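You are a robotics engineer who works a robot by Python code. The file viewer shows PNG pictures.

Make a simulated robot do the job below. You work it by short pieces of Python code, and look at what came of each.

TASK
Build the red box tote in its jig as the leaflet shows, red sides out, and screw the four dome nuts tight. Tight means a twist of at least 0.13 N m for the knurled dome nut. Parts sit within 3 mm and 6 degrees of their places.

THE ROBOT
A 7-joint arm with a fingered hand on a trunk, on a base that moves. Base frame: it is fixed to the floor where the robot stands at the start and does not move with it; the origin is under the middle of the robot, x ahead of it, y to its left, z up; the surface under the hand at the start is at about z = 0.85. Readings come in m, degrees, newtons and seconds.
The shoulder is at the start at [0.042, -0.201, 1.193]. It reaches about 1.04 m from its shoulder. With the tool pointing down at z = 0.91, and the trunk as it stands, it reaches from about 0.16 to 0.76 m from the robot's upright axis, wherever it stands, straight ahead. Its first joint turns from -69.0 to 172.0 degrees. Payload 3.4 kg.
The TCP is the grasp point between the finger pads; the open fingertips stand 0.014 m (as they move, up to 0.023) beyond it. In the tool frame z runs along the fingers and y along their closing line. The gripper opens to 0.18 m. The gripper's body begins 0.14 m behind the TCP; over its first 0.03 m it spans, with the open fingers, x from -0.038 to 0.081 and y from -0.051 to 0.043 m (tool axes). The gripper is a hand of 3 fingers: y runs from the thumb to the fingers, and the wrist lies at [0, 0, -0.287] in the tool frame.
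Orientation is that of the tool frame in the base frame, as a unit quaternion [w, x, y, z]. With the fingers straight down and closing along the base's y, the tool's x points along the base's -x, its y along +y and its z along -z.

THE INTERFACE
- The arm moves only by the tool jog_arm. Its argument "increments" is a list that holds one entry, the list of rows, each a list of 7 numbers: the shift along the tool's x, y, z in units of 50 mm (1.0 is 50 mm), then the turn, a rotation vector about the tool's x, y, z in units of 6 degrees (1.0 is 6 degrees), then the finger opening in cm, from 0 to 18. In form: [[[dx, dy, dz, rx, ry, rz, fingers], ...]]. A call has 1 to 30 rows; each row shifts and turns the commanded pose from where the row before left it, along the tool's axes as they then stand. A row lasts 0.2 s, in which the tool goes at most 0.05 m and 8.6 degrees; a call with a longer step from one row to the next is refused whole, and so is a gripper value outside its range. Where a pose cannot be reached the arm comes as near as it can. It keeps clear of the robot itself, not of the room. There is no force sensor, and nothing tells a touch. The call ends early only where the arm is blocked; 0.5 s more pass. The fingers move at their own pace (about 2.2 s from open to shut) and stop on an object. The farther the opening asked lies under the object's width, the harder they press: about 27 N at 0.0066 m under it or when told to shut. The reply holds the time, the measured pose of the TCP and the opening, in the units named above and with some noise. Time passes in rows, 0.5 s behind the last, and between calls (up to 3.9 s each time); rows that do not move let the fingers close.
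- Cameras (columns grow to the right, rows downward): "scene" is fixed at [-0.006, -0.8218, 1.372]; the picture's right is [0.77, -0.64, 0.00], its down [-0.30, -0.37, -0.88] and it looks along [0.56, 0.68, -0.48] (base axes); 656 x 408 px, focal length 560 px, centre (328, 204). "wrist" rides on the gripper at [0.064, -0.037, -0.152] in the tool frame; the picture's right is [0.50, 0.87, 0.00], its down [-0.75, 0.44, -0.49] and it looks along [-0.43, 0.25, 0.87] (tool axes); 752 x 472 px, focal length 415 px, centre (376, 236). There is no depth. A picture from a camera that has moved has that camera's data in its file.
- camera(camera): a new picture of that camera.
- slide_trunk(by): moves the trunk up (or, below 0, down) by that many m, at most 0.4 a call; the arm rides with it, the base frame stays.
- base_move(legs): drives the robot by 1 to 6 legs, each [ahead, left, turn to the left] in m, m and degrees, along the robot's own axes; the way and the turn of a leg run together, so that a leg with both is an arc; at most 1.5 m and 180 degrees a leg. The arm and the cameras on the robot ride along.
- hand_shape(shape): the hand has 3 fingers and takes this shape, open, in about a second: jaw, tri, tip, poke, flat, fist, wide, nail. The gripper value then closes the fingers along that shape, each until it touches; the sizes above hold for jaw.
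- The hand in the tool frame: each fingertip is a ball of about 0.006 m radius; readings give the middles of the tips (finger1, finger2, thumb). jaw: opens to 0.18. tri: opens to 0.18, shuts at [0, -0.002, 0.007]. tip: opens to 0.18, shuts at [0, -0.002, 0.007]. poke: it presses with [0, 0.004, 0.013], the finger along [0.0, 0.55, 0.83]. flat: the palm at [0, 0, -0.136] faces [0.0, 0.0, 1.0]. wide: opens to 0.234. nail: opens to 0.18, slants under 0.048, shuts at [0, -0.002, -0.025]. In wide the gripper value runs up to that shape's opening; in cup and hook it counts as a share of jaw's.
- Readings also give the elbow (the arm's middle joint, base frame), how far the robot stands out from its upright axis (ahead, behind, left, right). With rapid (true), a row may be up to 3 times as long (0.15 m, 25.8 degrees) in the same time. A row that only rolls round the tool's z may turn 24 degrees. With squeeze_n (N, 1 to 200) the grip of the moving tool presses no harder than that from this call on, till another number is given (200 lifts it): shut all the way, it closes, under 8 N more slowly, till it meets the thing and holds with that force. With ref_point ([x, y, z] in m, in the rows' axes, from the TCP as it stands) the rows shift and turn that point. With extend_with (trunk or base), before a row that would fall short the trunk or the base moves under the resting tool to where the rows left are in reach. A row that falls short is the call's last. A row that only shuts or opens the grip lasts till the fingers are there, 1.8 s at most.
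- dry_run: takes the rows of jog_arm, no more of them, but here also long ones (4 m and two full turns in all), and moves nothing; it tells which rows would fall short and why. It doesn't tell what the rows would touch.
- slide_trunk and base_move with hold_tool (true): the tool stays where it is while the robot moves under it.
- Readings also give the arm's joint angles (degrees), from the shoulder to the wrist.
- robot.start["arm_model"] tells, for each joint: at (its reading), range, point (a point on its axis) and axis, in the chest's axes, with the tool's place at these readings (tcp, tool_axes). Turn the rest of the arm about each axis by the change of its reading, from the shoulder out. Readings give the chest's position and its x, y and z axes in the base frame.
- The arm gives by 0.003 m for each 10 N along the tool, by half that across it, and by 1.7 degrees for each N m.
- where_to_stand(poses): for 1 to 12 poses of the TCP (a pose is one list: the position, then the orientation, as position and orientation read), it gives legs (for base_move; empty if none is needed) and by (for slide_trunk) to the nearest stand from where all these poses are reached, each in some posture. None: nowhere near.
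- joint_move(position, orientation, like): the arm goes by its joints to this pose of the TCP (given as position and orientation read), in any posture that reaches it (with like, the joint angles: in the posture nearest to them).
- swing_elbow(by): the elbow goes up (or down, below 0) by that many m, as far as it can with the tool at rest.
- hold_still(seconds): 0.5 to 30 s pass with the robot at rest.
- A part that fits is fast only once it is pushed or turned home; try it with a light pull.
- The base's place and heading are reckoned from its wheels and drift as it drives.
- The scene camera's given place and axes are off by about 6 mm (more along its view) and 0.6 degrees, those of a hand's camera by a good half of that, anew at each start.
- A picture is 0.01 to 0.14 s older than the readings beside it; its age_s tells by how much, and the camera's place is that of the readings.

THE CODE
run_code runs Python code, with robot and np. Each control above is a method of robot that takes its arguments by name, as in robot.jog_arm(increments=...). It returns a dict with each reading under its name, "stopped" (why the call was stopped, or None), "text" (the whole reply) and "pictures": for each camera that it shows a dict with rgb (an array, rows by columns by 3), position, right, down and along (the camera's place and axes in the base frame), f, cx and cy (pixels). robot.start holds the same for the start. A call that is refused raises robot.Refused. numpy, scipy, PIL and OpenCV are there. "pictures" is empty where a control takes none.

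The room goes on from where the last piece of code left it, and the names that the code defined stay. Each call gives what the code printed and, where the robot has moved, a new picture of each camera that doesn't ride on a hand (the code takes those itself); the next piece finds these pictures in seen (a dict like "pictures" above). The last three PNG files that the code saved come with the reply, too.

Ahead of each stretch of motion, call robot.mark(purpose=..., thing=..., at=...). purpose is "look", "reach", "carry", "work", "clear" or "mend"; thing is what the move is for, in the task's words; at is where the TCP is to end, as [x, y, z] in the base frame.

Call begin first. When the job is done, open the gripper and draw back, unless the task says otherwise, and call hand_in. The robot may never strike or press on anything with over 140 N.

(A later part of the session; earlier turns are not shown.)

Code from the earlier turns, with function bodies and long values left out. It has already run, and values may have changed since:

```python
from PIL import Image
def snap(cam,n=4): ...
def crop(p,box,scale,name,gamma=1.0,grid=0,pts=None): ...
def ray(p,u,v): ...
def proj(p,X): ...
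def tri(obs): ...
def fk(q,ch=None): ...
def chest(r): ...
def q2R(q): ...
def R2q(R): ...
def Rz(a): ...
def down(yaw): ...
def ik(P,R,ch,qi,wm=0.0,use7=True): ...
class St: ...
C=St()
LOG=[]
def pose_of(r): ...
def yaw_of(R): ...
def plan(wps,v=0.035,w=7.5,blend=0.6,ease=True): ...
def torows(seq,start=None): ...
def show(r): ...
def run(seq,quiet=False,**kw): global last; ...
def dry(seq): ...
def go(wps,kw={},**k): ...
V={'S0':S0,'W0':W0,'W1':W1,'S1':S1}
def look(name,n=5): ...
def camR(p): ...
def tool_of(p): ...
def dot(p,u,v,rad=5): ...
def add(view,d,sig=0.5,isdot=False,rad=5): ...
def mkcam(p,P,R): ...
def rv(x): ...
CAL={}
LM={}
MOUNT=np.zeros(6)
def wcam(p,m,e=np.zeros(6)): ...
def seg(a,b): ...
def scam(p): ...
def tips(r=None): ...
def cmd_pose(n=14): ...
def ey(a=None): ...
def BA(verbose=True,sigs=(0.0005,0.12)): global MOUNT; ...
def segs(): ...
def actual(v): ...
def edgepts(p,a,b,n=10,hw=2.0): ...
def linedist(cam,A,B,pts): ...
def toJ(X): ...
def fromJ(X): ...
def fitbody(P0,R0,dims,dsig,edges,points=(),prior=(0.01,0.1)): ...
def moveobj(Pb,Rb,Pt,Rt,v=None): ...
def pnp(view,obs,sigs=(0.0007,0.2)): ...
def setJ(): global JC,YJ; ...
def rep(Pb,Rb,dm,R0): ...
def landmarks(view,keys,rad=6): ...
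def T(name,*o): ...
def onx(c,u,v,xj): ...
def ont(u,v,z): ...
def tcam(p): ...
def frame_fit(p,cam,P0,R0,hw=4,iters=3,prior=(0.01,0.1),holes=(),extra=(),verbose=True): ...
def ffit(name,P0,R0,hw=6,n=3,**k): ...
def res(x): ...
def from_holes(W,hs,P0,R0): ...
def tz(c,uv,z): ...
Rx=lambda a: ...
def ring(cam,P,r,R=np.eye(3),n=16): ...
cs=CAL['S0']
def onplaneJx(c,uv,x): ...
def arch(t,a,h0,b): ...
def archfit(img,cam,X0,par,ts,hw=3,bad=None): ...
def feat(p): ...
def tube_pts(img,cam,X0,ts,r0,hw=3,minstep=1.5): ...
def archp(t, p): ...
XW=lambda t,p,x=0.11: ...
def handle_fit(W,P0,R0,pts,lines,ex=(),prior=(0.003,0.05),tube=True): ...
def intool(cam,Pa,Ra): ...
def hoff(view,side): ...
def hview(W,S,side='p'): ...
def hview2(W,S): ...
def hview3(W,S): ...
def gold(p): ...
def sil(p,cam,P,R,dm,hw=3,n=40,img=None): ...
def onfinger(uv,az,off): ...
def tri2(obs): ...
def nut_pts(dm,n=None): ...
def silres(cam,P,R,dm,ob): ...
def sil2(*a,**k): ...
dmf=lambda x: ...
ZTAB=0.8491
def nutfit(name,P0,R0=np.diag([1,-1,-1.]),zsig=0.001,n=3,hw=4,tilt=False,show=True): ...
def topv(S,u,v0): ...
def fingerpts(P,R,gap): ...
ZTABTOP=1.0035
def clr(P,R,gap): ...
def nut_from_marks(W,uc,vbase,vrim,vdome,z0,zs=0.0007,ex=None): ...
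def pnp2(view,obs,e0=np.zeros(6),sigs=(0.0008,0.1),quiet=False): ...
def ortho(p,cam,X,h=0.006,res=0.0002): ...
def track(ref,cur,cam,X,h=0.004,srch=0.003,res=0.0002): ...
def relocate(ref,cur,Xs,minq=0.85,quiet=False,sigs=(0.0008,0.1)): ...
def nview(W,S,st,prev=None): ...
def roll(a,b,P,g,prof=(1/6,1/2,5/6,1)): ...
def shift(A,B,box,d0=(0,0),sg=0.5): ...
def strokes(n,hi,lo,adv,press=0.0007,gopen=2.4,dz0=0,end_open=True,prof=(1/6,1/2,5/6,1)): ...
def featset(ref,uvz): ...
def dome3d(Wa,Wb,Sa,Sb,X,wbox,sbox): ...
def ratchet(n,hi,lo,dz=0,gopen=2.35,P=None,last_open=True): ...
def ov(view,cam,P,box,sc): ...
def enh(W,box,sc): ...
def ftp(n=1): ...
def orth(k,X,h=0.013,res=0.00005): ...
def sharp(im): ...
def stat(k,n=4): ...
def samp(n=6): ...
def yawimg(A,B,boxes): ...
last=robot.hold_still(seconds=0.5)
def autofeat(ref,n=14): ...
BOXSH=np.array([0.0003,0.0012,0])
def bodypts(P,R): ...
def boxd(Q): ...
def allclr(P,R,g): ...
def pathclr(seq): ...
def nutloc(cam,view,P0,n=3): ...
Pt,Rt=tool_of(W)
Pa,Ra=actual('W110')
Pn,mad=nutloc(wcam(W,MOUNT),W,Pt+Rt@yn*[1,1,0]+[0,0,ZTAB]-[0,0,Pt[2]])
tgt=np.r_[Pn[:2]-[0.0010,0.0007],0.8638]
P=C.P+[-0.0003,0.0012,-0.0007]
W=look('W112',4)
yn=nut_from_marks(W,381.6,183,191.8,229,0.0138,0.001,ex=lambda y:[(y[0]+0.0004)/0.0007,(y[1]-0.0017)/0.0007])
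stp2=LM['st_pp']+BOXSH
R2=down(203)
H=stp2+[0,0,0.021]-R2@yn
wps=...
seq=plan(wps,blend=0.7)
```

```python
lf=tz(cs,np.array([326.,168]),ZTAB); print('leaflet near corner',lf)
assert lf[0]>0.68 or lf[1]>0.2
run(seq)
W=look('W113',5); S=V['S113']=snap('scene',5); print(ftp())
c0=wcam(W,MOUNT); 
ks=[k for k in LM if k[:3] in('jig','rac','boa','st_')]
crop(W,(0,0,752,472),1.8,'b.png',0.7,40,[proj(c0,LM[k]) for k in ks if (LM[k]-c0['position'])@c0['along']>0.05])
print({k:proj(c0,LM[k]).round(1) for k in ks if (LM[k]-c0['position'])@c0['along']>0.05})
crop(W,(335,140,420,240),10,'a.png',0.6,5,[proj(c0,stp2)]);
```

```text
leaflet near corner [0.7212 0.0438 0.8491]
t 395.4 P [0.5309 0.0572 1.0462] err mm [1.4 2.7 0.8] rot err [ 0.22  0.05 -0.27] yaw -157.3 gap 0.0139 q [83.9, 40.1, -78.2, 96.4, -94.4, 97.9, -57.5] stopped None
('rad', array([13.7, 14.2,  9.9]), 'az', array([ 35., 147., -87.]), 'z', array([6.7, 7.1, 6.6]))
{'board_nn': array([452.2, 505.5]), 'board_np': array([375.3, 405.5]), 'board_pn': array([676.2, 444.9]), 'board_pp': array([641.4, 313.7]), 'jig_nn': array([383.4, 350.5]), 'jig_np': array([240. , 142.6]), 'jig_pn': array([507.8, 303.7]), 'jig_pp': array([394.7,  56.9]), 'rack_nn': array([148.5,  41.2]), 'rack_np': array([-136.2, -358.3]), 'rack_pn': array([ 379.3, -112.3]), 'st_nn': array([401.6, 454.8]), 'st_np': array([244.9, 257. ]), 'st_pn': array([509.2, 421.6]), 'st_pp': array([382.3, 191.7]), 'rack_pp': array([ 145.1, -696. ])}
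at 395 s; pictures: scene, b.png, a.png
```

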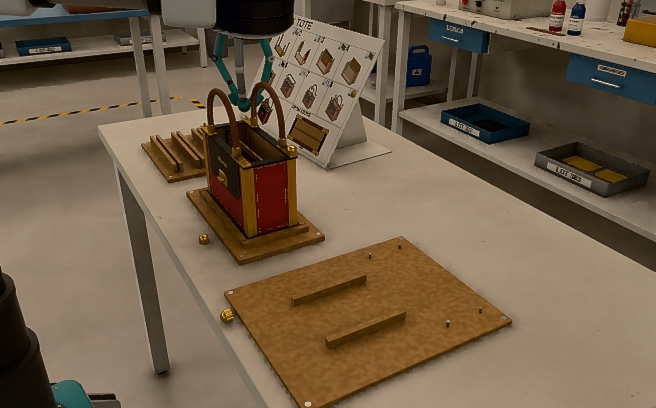

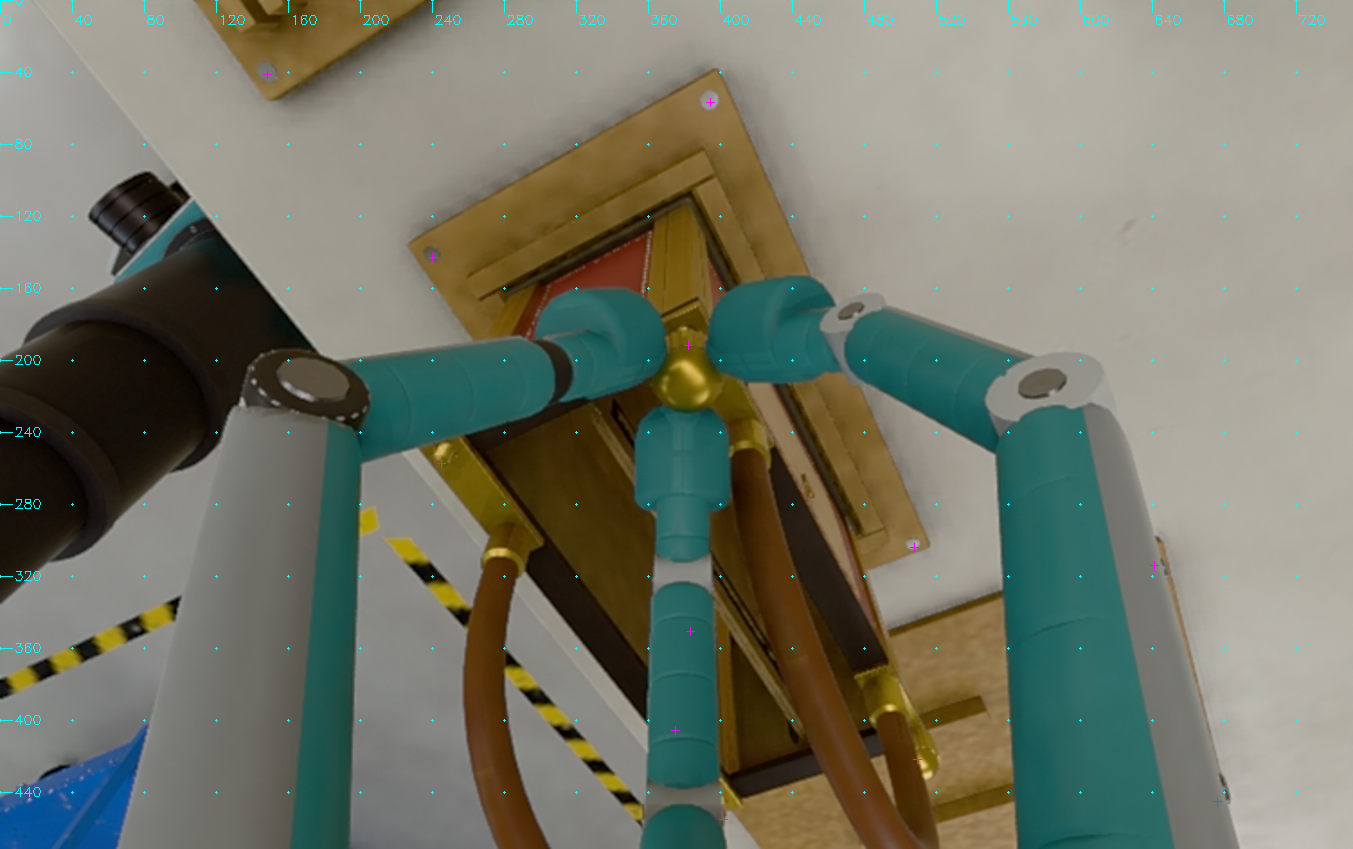

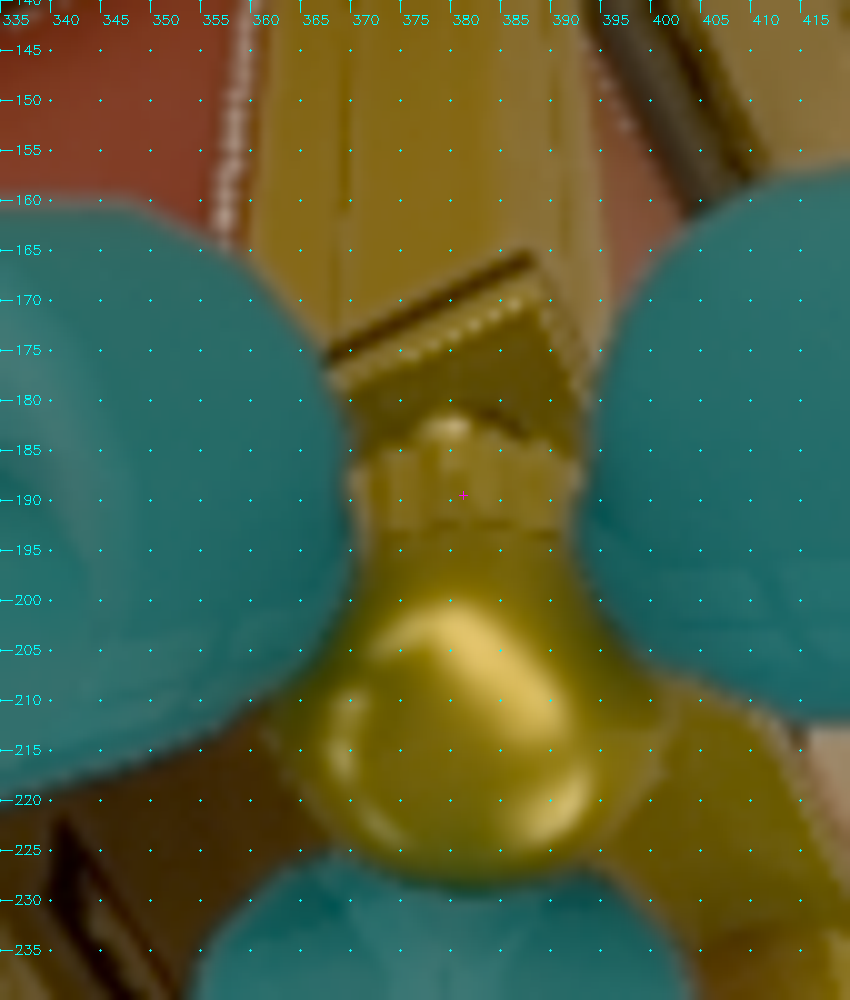

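```python
def dots(W,cam,ks,r=7):
    out=[]
    for k in ks:
        u,v=proj(cam,LM[k]); x0,y0=int(u)-r-3,int(v)-r-3
        a=W['rgb'][y0:y0+2*r+7,x0:x0+2*r+7]; s=(a[...,2]+1)/(a[...,0]+1); m=np.clip((s-np.median(s))/(s.max()-np.median(s)),0,1); m=np.clip((m-0.25)*2,0,1)
        yy,xx=np.mgrid[:m.shape[0],:m.shape[1]]; uv=np.array([(m*xx).sum()/m.sum()+x0+0.5,(m*yy).sum()/m.sum()+y0+0.5]); out.append((k,uv,0.3)); print(k,uv.round(2),(uv-[u,v]).round(2))
    return out
obs=dots(W,c0,['jig_np','jig_pn','jig_pp','rack_nn'])
cam=pnp2('W113',obs,np.zeros(6),sigs=(0.0012,0.25)); print(actual('W113')[0])
def studpts(S):
    a=np.radians(np.arange(0,360,30)); c=np.c_[np.cos(a),np.sin(a),0*a]*0.0025
    return np.vstack([S+c,np.r_[S[:2],ZTABTOP]+c])
snp=LM['st_np']+BOXSH
u,v=proj(cam,snp).astype(int)
a=crop(W,(u-18,v-22,u+18,v+14),20,'t.png',0.6,0,proj(cam,studpts(snp))); a0=crop(W,(u-18,v-22,u+18,v+14),20,'t.png',0.6,2)
b=crop(W,(362,162,398,198),20,'t.png',0.6,0,proj(cam,studpts(stp2))); b0=crop(W,(362,162,398,198),20,'t.png',0.6,2)
Image.fromarray(np.vstack([np.hstack([a,b]),np.hstack([a0,b0])])).save('a.png')
u,v=proj(cs,stp2).astype(int); crop(S,(u-20,v-28,u+20,v+12),20,'c.png',0.6,2,[proj(cs,stp2)]);
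```

```text
jig_np [235.64 145.55] [-4.35  2.9 ]
jig_pn [510.6  307.46] [2.84 3.79]
jig_pp [394.61  55.9 ] [-0.08 -0.96]
rack_nn [146.27  42.69] [-2.24  1.51]
W113 e [-0.2146 -1.5112 -4.8917] [ 0.4639 -0.0621 -0.2716] res [ 9.7 -2.3 -0.1 -0.3 -0.   4.9 -1.2  0.1]
[0.5304 0.0546 1.0384]
at 395 s; pictures: t.png, a.png, c.png
```

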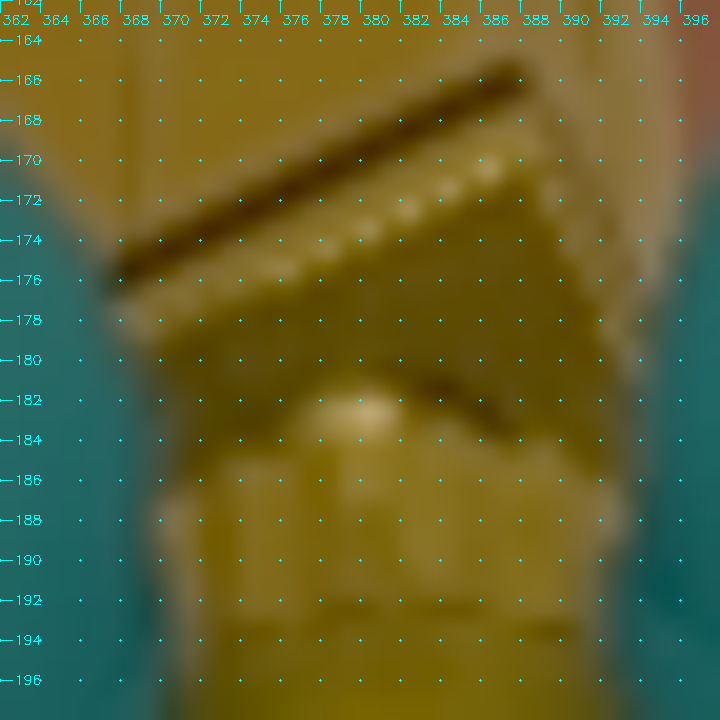

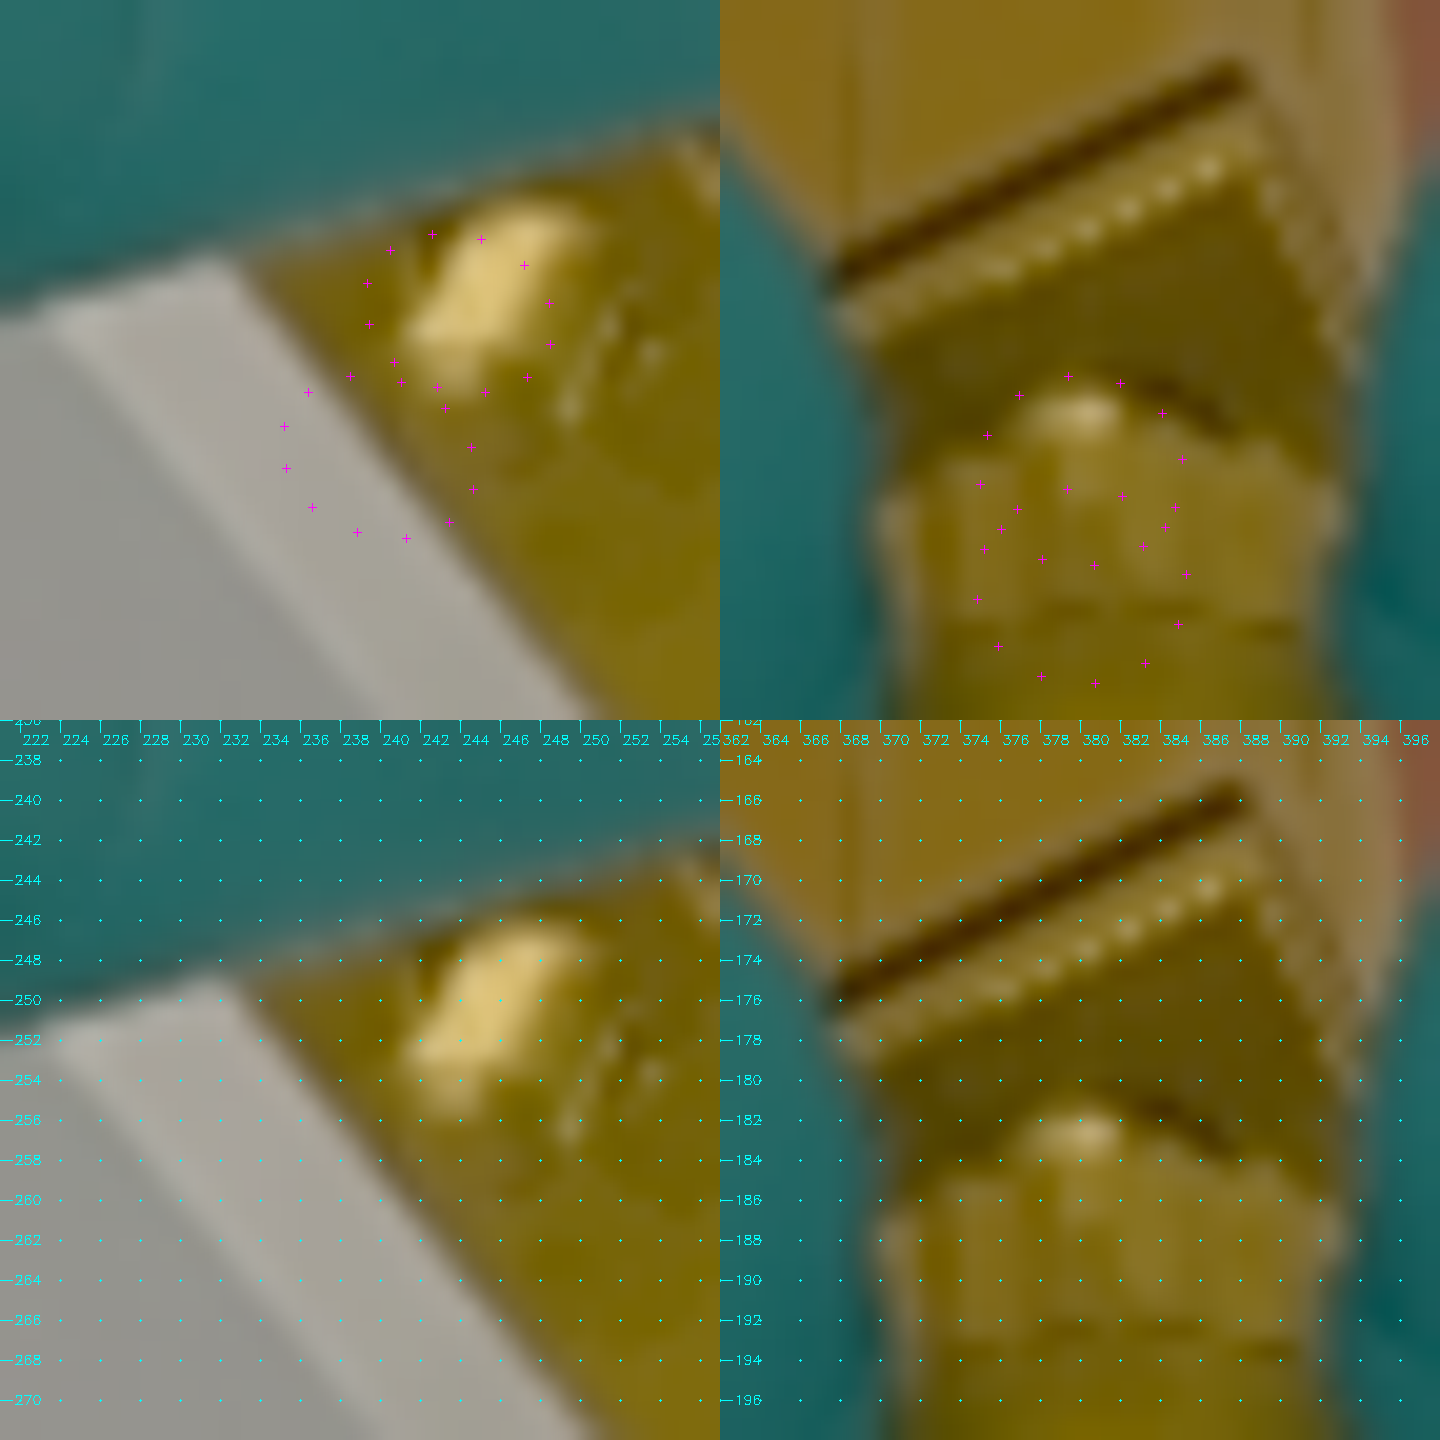

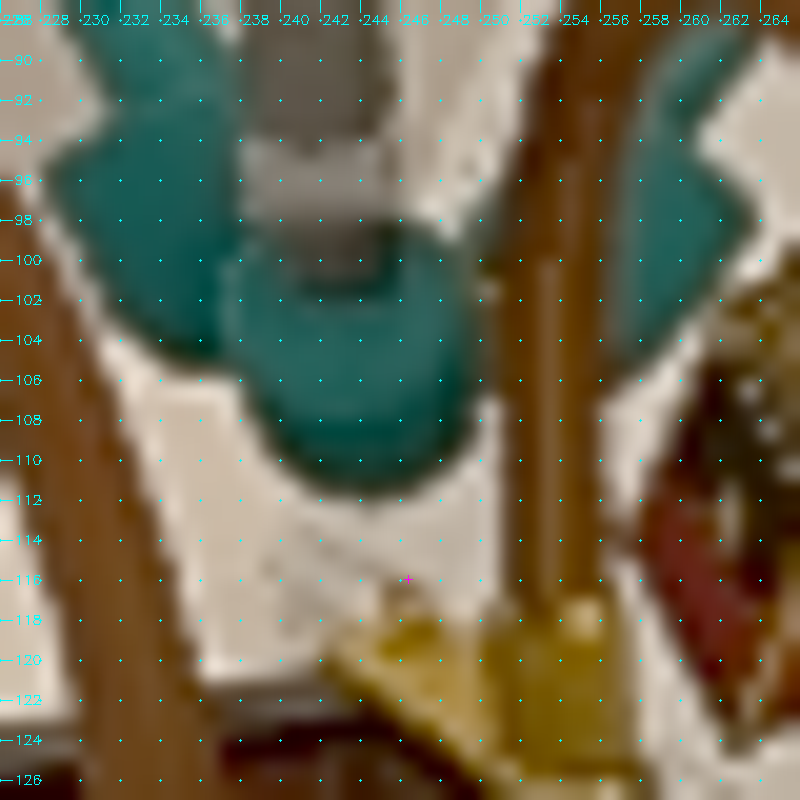

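```python
def dots(W,cam,ks,off=(0,0),rad=5):
    out=[]
    for k in ks:
        u,v=proj(cam,LM[k]); uv=np.array(dot(W,u+off[0],v+off[1],rad)); out.append((k,uv,0.3)); print(k,uv,(uv-[u,v]).round(2))
    return out
obs=dots(W,c0,['jig_np','jig_pn','jig_pp','rack_nn'],(-0.5,-1.3),rad=6)
Image.fromarray(np.hstack([crop(W,(int(o[1][0])-10,int(o[1][1])-10,int(o[1][0])+10,int(o[1][1])+10),15,'t.png',0.8,0,[o[1]]) for o in obs])).save('b.png')
cam=pnp2('W113',obs,np.zeros(6),sigs=(0.0012,0.25)); print(actual('W113')[0],tool_of(W)[0])
u,v=proj(cam,snp).astype(int)
a=crop(W,(u-18,v-22,u+18,v+14),20,'t.png',0.6,0,proj(cam,studpts(snp)))
b=crop(W,(362,162,398,198),20,'t.png',0.6,0,proj(cam,studpts(stp2)))
Image.fromarray(np.hstack([a,b])).save('a.png')
```

```text
jig_np [240.36 142.58] [ 0.37 -0.07]
jig_pn [507.96 303.71] [0.2  0.04]
jig_pp [394.68  56.23] [-0.01 -0.63]
rack_nn [148.55  40.4 ] [ 0.04 -0.78]
W113 e [-0.2397 -0.4047 -0.1467] [0.0578 0.0233 0.0087] res [-1.1 -1.2  0.1 -0.2  0.6  0.4  0.1  0.6]
[0.5304 0.0557 1.0432] [0.5306 0.0561 1.0433]
at 395 s; pictures: b.png, t.png, a.png
```

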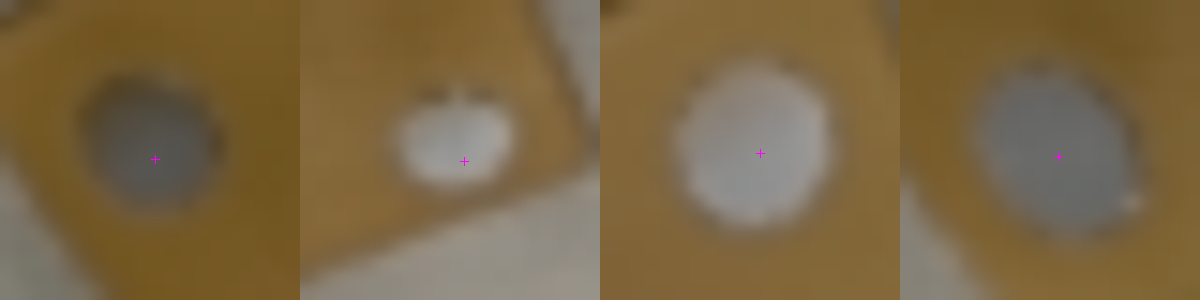

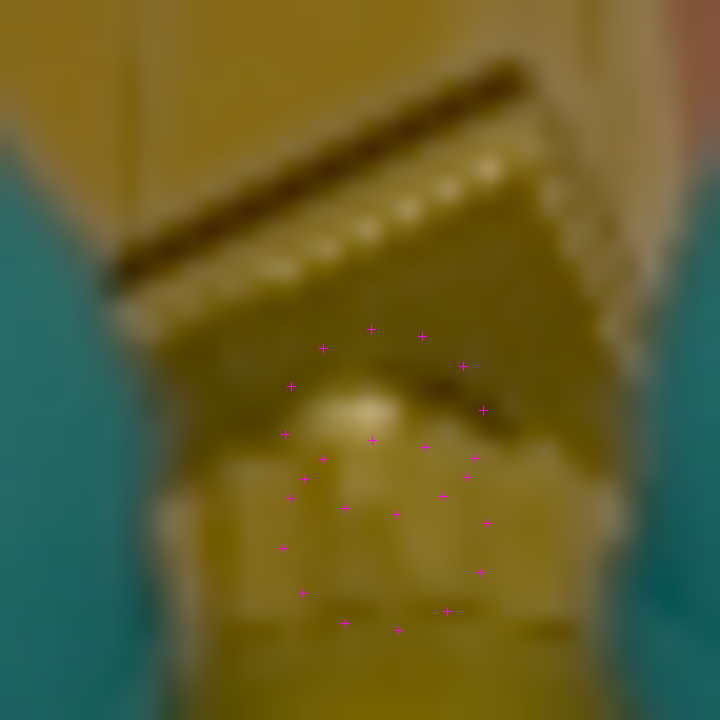

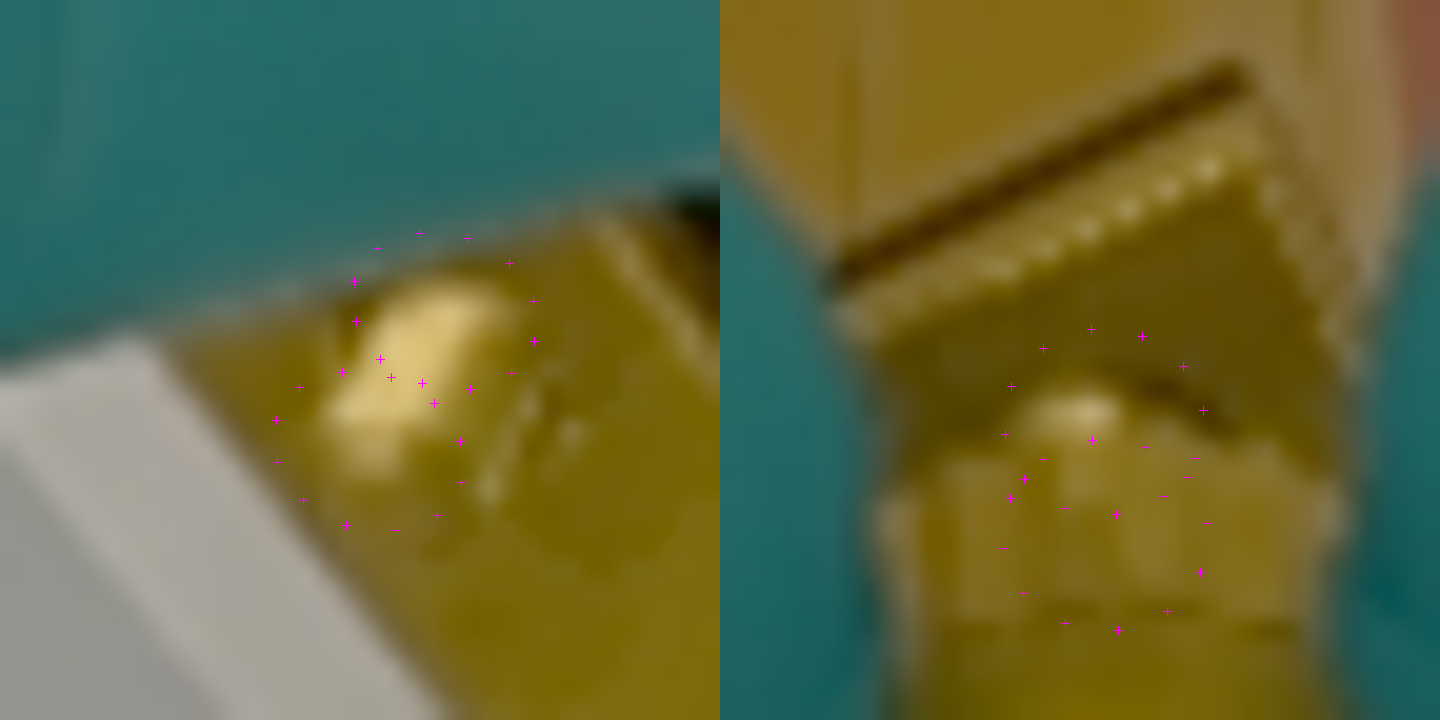

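```python
e=tz(cam,np.array([381.0,181.2]),ZTABTOP); dvec=(e-cam['position'])[:2]; dvec/=np.linalg.norm(dvec)
s_pp=np.r_[e[:2]+0.0025*dvec,1.0108]; s_np=tz(cam,np.array([245.8,257.3]),1.0108)
print('pp',s_pp,(s_pp-LM['st_pp'])*1000,'np',s_np,(s_np-LM['st_np'])*1000)
stp2=LM['st_pp']+0.5*((s_pp-LM['st_pp'])+(s_np-LM['st_np'])); stp2=0.5*(stp2+s_pp); print(stp2)
yn=nut_from_marks(W,381.8,183,191.8,229,0.0136,0.0007,ex=lambda y:[(y[0]+0.0002)/0.0007,(y[1]-0.002)/0.0007]); YN=yn.copy()
Pa,Ra=actual('W113'); print('nut-stud',(Pa+Ra@yn-stp2)*1000,'actual-cmd',(Pa-C.P)*1000)
FT_pp=[LM[k] for k in('jig_np','jig_pn','jig_pp','rack_nn')]+featset('W113',[(387,168,1.002),(398,38,0.859),(392,85,0.871),(300,302,1.0035),(280,297,1.0035),(478,378,1.0035),(448,272,0.94)])
bias=np.array([0.0008,0.0008,-0.0007])
tgt=stp2+[0,0,0.003]-R2@yn-bias; print(tgt,(tgt-C.P)*1000)
go([(tgt,None,0,0.008)],blend=0.5)
W=look('W114',3); relocate('W113','W114',FT_pp,sigs=(0.0015,0.25)); Pa,Ra=actual('W114'); print('nut-stud',(Pa+Ra@yn-stp2)*1000,'actual-cmd',(Pa-C.P)*1000)
crop(W,(335,150,420,240),10,'a.png',0.6,5,[proj(CAL['W114'],stp2)]);
```

```text
pp [0.5292 0.0514 1.0108] [-0.6342  0.061   0.0242] np [0.4489 0.065  1.0108] [ 0.0772 -0.7535  0.033 ]
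[0.5294 0.0512 1.0108]
nut in tool [-0.1267  2.1184 13.5103] [-0.   1.  -0.8 -0.3 -0.1  0.1  0.2]
nut-stud [ 1.7143  2.5303 18.8359] actual-cmd [ 0.877  1.134 -2.205]
[0.5278 0.0524 1.028 ] [ -1.6523  -2.1148 -17.3535]
t 396.5 P [0.5291 0.0542 1.0272] err mm [ 1.3  1.8 -0.8] rot err [ 0.2   0.16 -0.27] yaw -157.3 gap 0.0139 q [82.4, 40.5, -78.9, 96.7, -95.6, 96.5, -57.6] stopped None
match [0.98, 0.98, 0.99, 0.98, 0.65, 0.99, 0.99, 0.99, 0.92, 0.95, 0.97]
W114 e [-0.2983 -1.6946 -0.3087] [0.1028 0.0055 0.0114] res [-0.5  0.2  0.6  0.4  0.5 -0.  -0.  -0.2 -0.2  0.   0.2  0.2 -0.2  0.1  1.   0.3 -0.4  0.  -0.6 -3.2]
nut-stud [-0.1056  0.4736  1.444 ] actual-cmd [ 0.7259  1.2052 -2.2444]
at 396 s; pictures: scene, a.png
```

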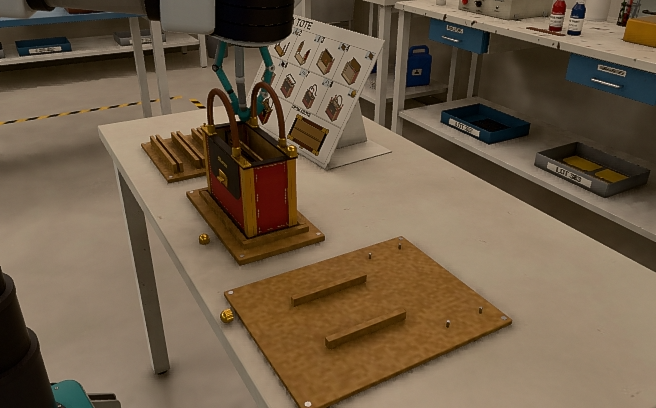

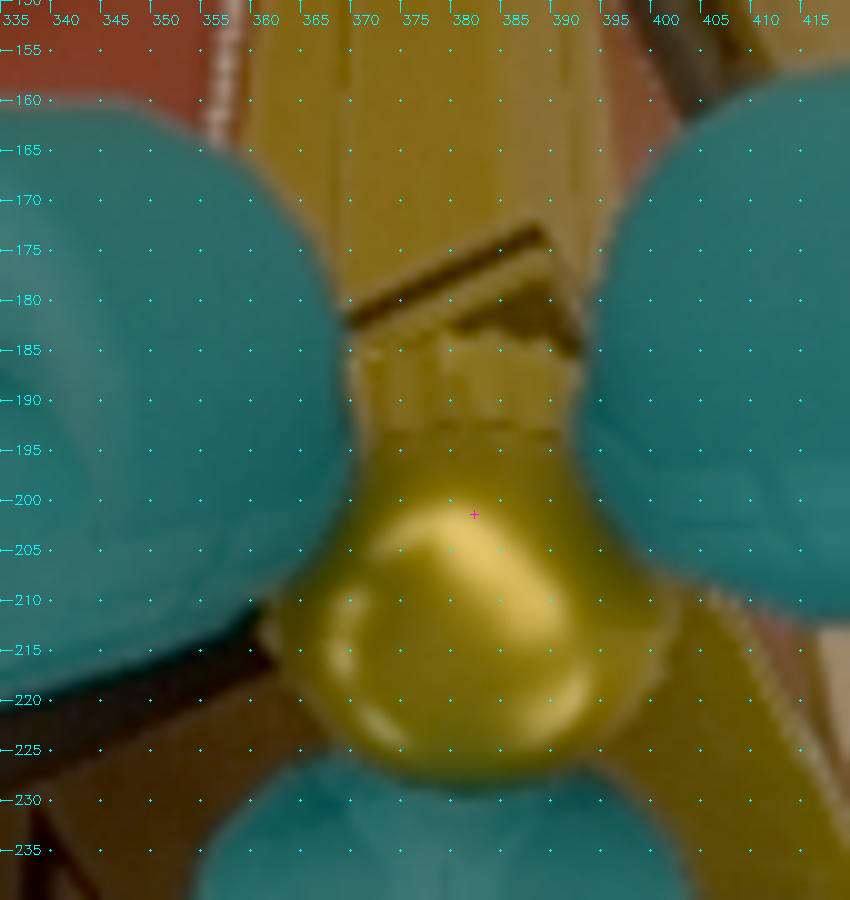

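```python
P=C.P+[0.0001,-0.0004,-0.0034]
run([(C.P+(P-C.P)*0.5,R2,0),(P,R2,0)])
W=look('W115',3); relocate('W113','W115',FT_pp,sigs=(0.0015,0.25)); Pa,Ra=actual('W115'); print('nut-stud',(Pa+Ra@yn-stp2)*1000,'actual-cmd',(Pa-C.P)*1000, ftp())
print('nut shift in grip',shift(V['W114'],W,(366,200,396,228)))
Image.fromarray(np.hstack([crop(V[k],(340,160,415,240),9,'t.png',0.6,5) for k in ('W114','W115')])).save('a.png')
```

```text
t 397.2 P [0.5294 0.0537 1.0239] err mm [ 1.5  1.7 -0.7] rot err [-0.07 -0.25 -0.16] yaw -157.2 gap 0.0133 q [82.2, 40.6, -79.1, 96.8, -96.0, 96.2, -57.6] stopped None
match [0.98, 0.97, 0.99, 0.98, 0.0, 0.99, 0.99, 0.98, 0.93, 0.97, 0.98]
W115 e [ 0.3202 -0.8482 -0.9103] [0.1477 0.0984 0.0863] res [-0.3  0.3  0.1  0.3  0.6  0.1  0.2 -0.4 -0.5  0.3  0.4  0.1 -1.   0.1  0.5  0.7  0.3 -0.4 -0.4 -3.4]
nut-stud [-0.0734 -0.2483 -2.4157] actual-cmd [ 0.6156  0.9059 -2.7096] ('rad', array([13.7, 14. , 11.1]), 'az', array([ 35., 153., -89.]), 'z', array([6.7, 6.7, 7.2]))
nut shift in grip (array([-0.8562, -0.5643]), np.float64(0.9973136152532389))
at 397 s; pictures: scene, t.png, a.png
```

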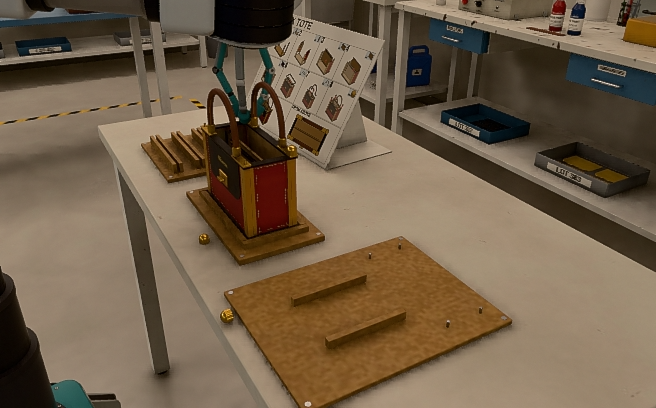

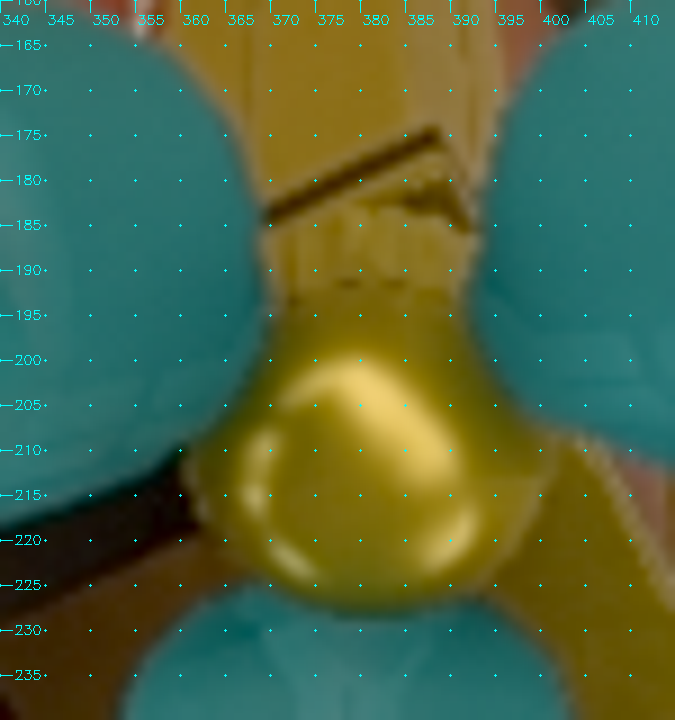

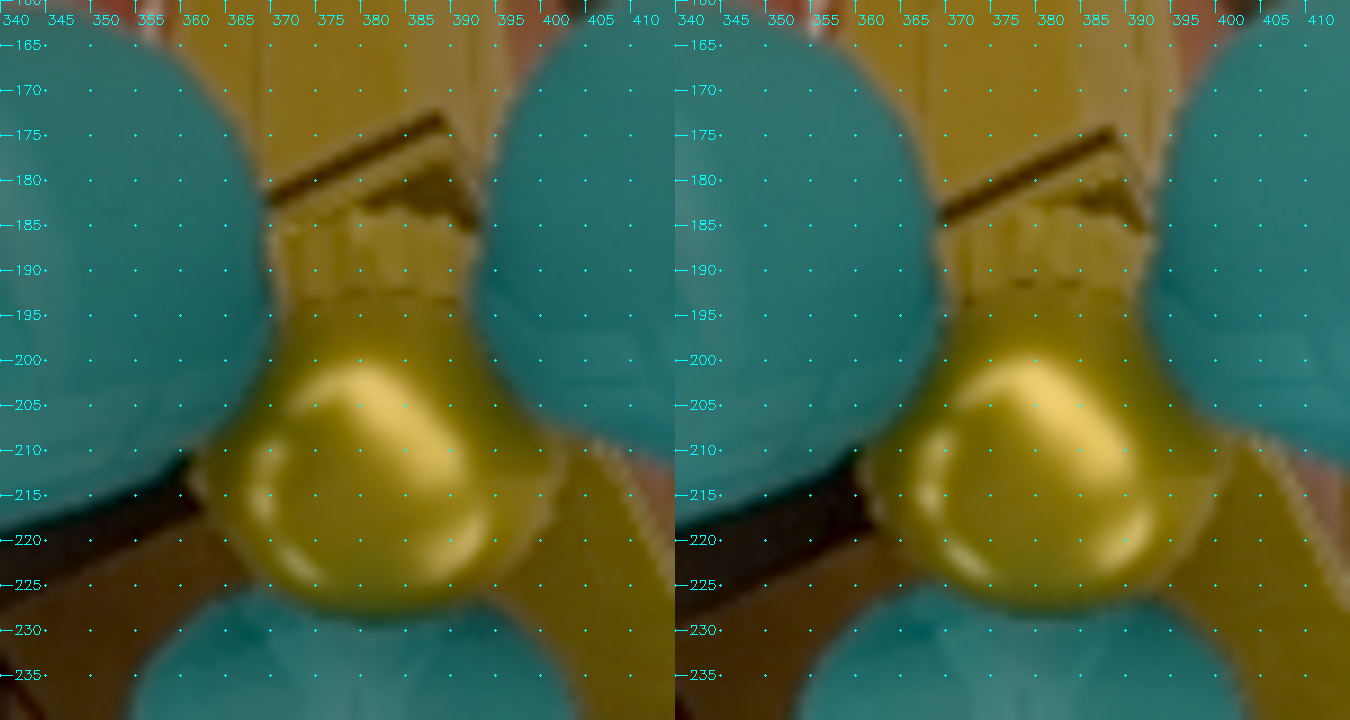

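```python
robot.mark(purpose='work',thing='dome nut',at=[float(x) for x in np.r_[stp2[:2],1.018]])
yn=YN+[-0.0001,-0.0004,0]
N0=C.P+R2@yn; seq=[]
for f in (0.08,0.3,0.58,0.83,0.96,1):
    R=down(203-65*f); seq.append((N0-R@yn-[0,0,0.0009*min(1,1.5*f)],R,0))
Pc=np.r_[N0[:2],1.0218]; P1=seq[-1][0]
seq.append((P1,down(138),2.35))
for f in (0.2,0.55,0.86,0.98): seq.append((P1+(Pc-P1)*f/0.98,down(138+65*f),2.35))
print([round(clr(*s)) for s in seq])
run(seq,rapid=True,squeeze_n=8)
W=look('W116',4); relocate('W113','W116',FT_pp,sigs=(0.0015,0.25)); Pa,Ra=actual('W116'); print('tcp-stud',(Pa-stp2)*1000,'actual-cmd',(Pa-C.P)*1000, ftp())
Image.fromarray(np.hstack([crop(V[k],(340,160,415,240),9,'t.png',0.6,5) for k in ('W115','W116')])).save('a.png')
```

```text
[16, 23, 25, 18, 14, 13, 12, 18, 25, 17, 13]
t 400.8 P [0.5305 0.0518 1.0216] err mm [ 2.1  1.5 -0.2] rot err [ 0.16 -0.2  -0.25] yaw -158.5 gap 0.0232 q [83.0, 41.0, -79.7, 96.8, -95.4, 95.7, -56.7] stopped None
match [0.98, 0.98, 0.99, 0.99, 0.7, 0.99, 0.98, 0.99, 0.93, 0.96, 0.93]
W116 e [ 0.3402 -0.2781 -0.9706] [ 0.2187 -0.0184  0.028 ] res [-0.6  0.   0.4  0.5  0.3  0.1  0.2 -0.4 -0.6  0.3  0.2  0.  -1.   0.3  1.1  0.5 -0.4 -0.4  0.3 -4.2]
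tcp-stud [ 0.8559 -1.0492  8.0577] actual-cmd [ 1.8043 -0.1783 -2.9401] ('rad', array([17.4, 18.5, 17.9]), 'az', array([ 33., 151., -92.]), 'z', array([6.9, 6.7, 7.6]))
at 401 s; pictures: scene, t.png, a.png
```

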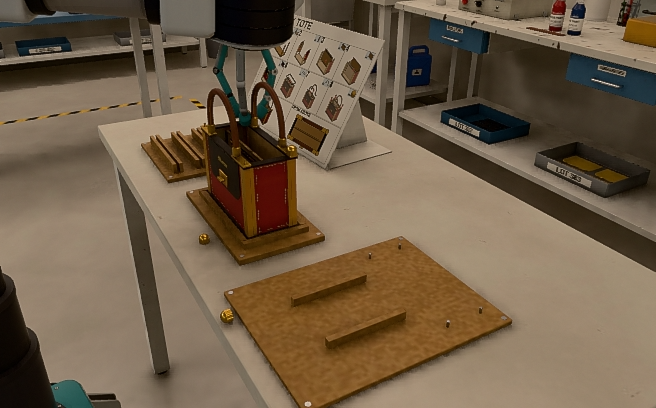

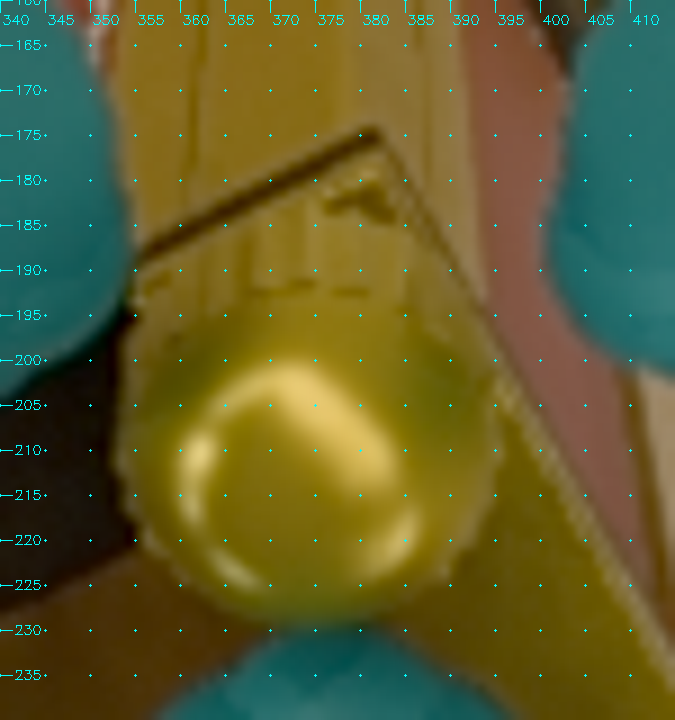

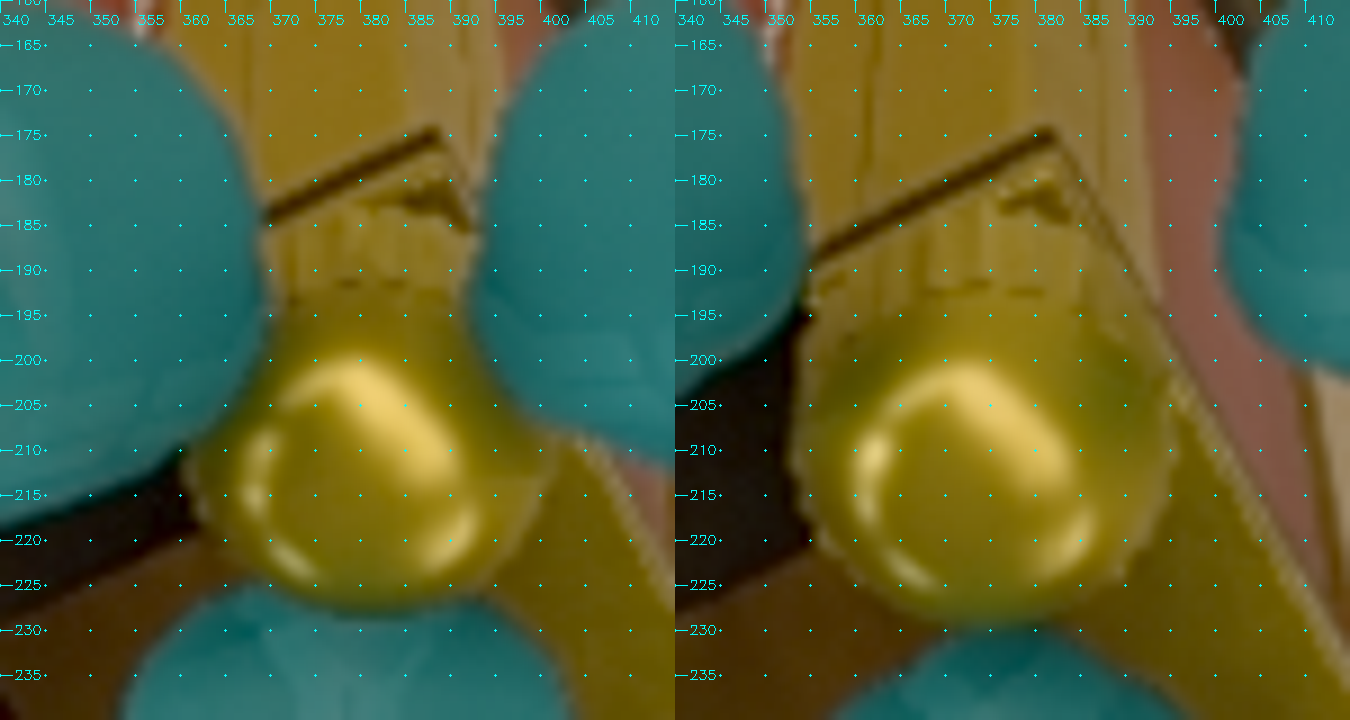

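```python
def descent(ref,cur,cbox,dbox,zc=1.001,zd=1.020,quiet=False):
    A,B=V[ref],V[cur]; ca,cb=CAL[ref],CAL[cur]; out=[]
    def sh(box,z):
        uv=np.array([(box[0]+box[2])/2,(box[1]+box[3])/2]); X=tz(ca,uv,z); d0=proj(cb,X)-uv
        best=None
        for du in(-2,0,2):
            d,q=shift(A,B,box,d0=d0+[du,-1.5])
            if best is None or q>best[1]: best=(d,q)
        return X,uv+best[0],best[1]
    Xc,uc,q1=sh(cbox,zc); lat=tz(cb,uc,zc)-Xc
    Xd_,ud,q2=sh(dbox,zd)
    J=(proj(cb,Xd_+lat-[0,0,0.001])-proj(cb,Xd_+lat)); r=ud-proj(cb,Xd_+lat); dz=(r@J)/(J@J)
    if not quiet: print('descent %.2f mm'%dz,'side res',np.round(r-dz*J,2),'box shift',(lat*1000).round(1),'q',round(q1,2),round(q2,2))
    return dz,lat
CB=(368,170,388,181); DB=(358,199,390,227)
print(descent('W116','W115',CB,DB))
run(ratchet(10,203,138,0.00002),squeeze_n=10)
W=look('W117',4); relocate('W113','W117',FT_pp[:7],sigs=(0.0015,0.25),quiet=True); Pa,Ra=actual('W117'); print('tcp-stud',(Pa-stp2)*1000,'actual-cmd',(Pa-C.P)*1000)
descent('W116','W117',CB,DB)
def logft(n):
    for P_,R_,g_,r in LOG[-n:]:
        ft=np.array(r['fingertips'])*1000
        if g_==0: print(r['clock'],'gap',r['finger_gap'],'rad',np.hypot(ft[:,0],ft[:,1]).round(1),'az',np.degrees(np.arctan2(ft[:,1],ft[:,0])).round(0),'z',ft[:,2])
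logft(4)
Image.fromarray(np.hstack([crop(V[k],(340,160,415,240),9,'t.png',0.6,5) for k in ('W116','W117')])).save('a.png')
```

```text
descent -0.48 mm side res [ 0.43 -0.01] box shift [-0.2  0.2  0. ] q 0.95 0.94
(np.float64(-0.48172501914004096), array([-0.0002,  0.0002,  0.    ]))
t 407.4 P [0.5301 0.0523 1.0213] err mm [ 1.7  2.  -0.4] rot err [ 0.15  0.07 -0.19] yaw 139.8 gap 0.0133 q [81.7, 40.8, -78.2, 96.8, -96.2, 96.6, 5.0] stopped None
t 414.0 P [0.5303 0.05   1.0222] err mm [ 1.9 -0.3  0.5] rot err [ 0.16 -0.2  -0.27] yaw -158.6 gap 0.0241 q [82.6, 41.1, -79.5, 97.0, -95.7, 95.7, -56.6] stopped None
t 420.6 P [0.5287 0.0522 1.0212] err mm [ 0.3  1.9 -0.4] rot err [ 0.32 -0.12 -0.08] yaw 139.9 gap 0.0098 q [81.3, 40.9, -78.0, 96.8, -96.5, 96.4, 4.8] stopped None
t 427.2 P [0.5289 0.0517 1.0213] err mm [ 0.5  1.4 -0.3] rot err [-0.07 -0.25 -0.27] yaw -158.6 gap 0.0233 q [82.8, 40.9, -79.5, 96.8, -95.6, 95.9, -56.6] stopped None
tcp-stud [ 0.2114 -0.3297  8.6885] actual-cmd [ 1.1597  0.5412 -2.1093]
descent 0.91 mm side res [-0.37  0.  ] box shift [ 1.1 -0.   0. ] q 0.96 1.0
407.4 gap 0.0133 rad [ 9.3 11.8  9.9] az [ 26. 150. -91.] z [6.1 6.5 6. ]
420.6 gap 0.0098 rad [12.3  9.1 11.1] az [ 34. 153. -92.] z [7.6 6.3 6.6]
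at 427 s; pictures: scene, t.png, a.png
```

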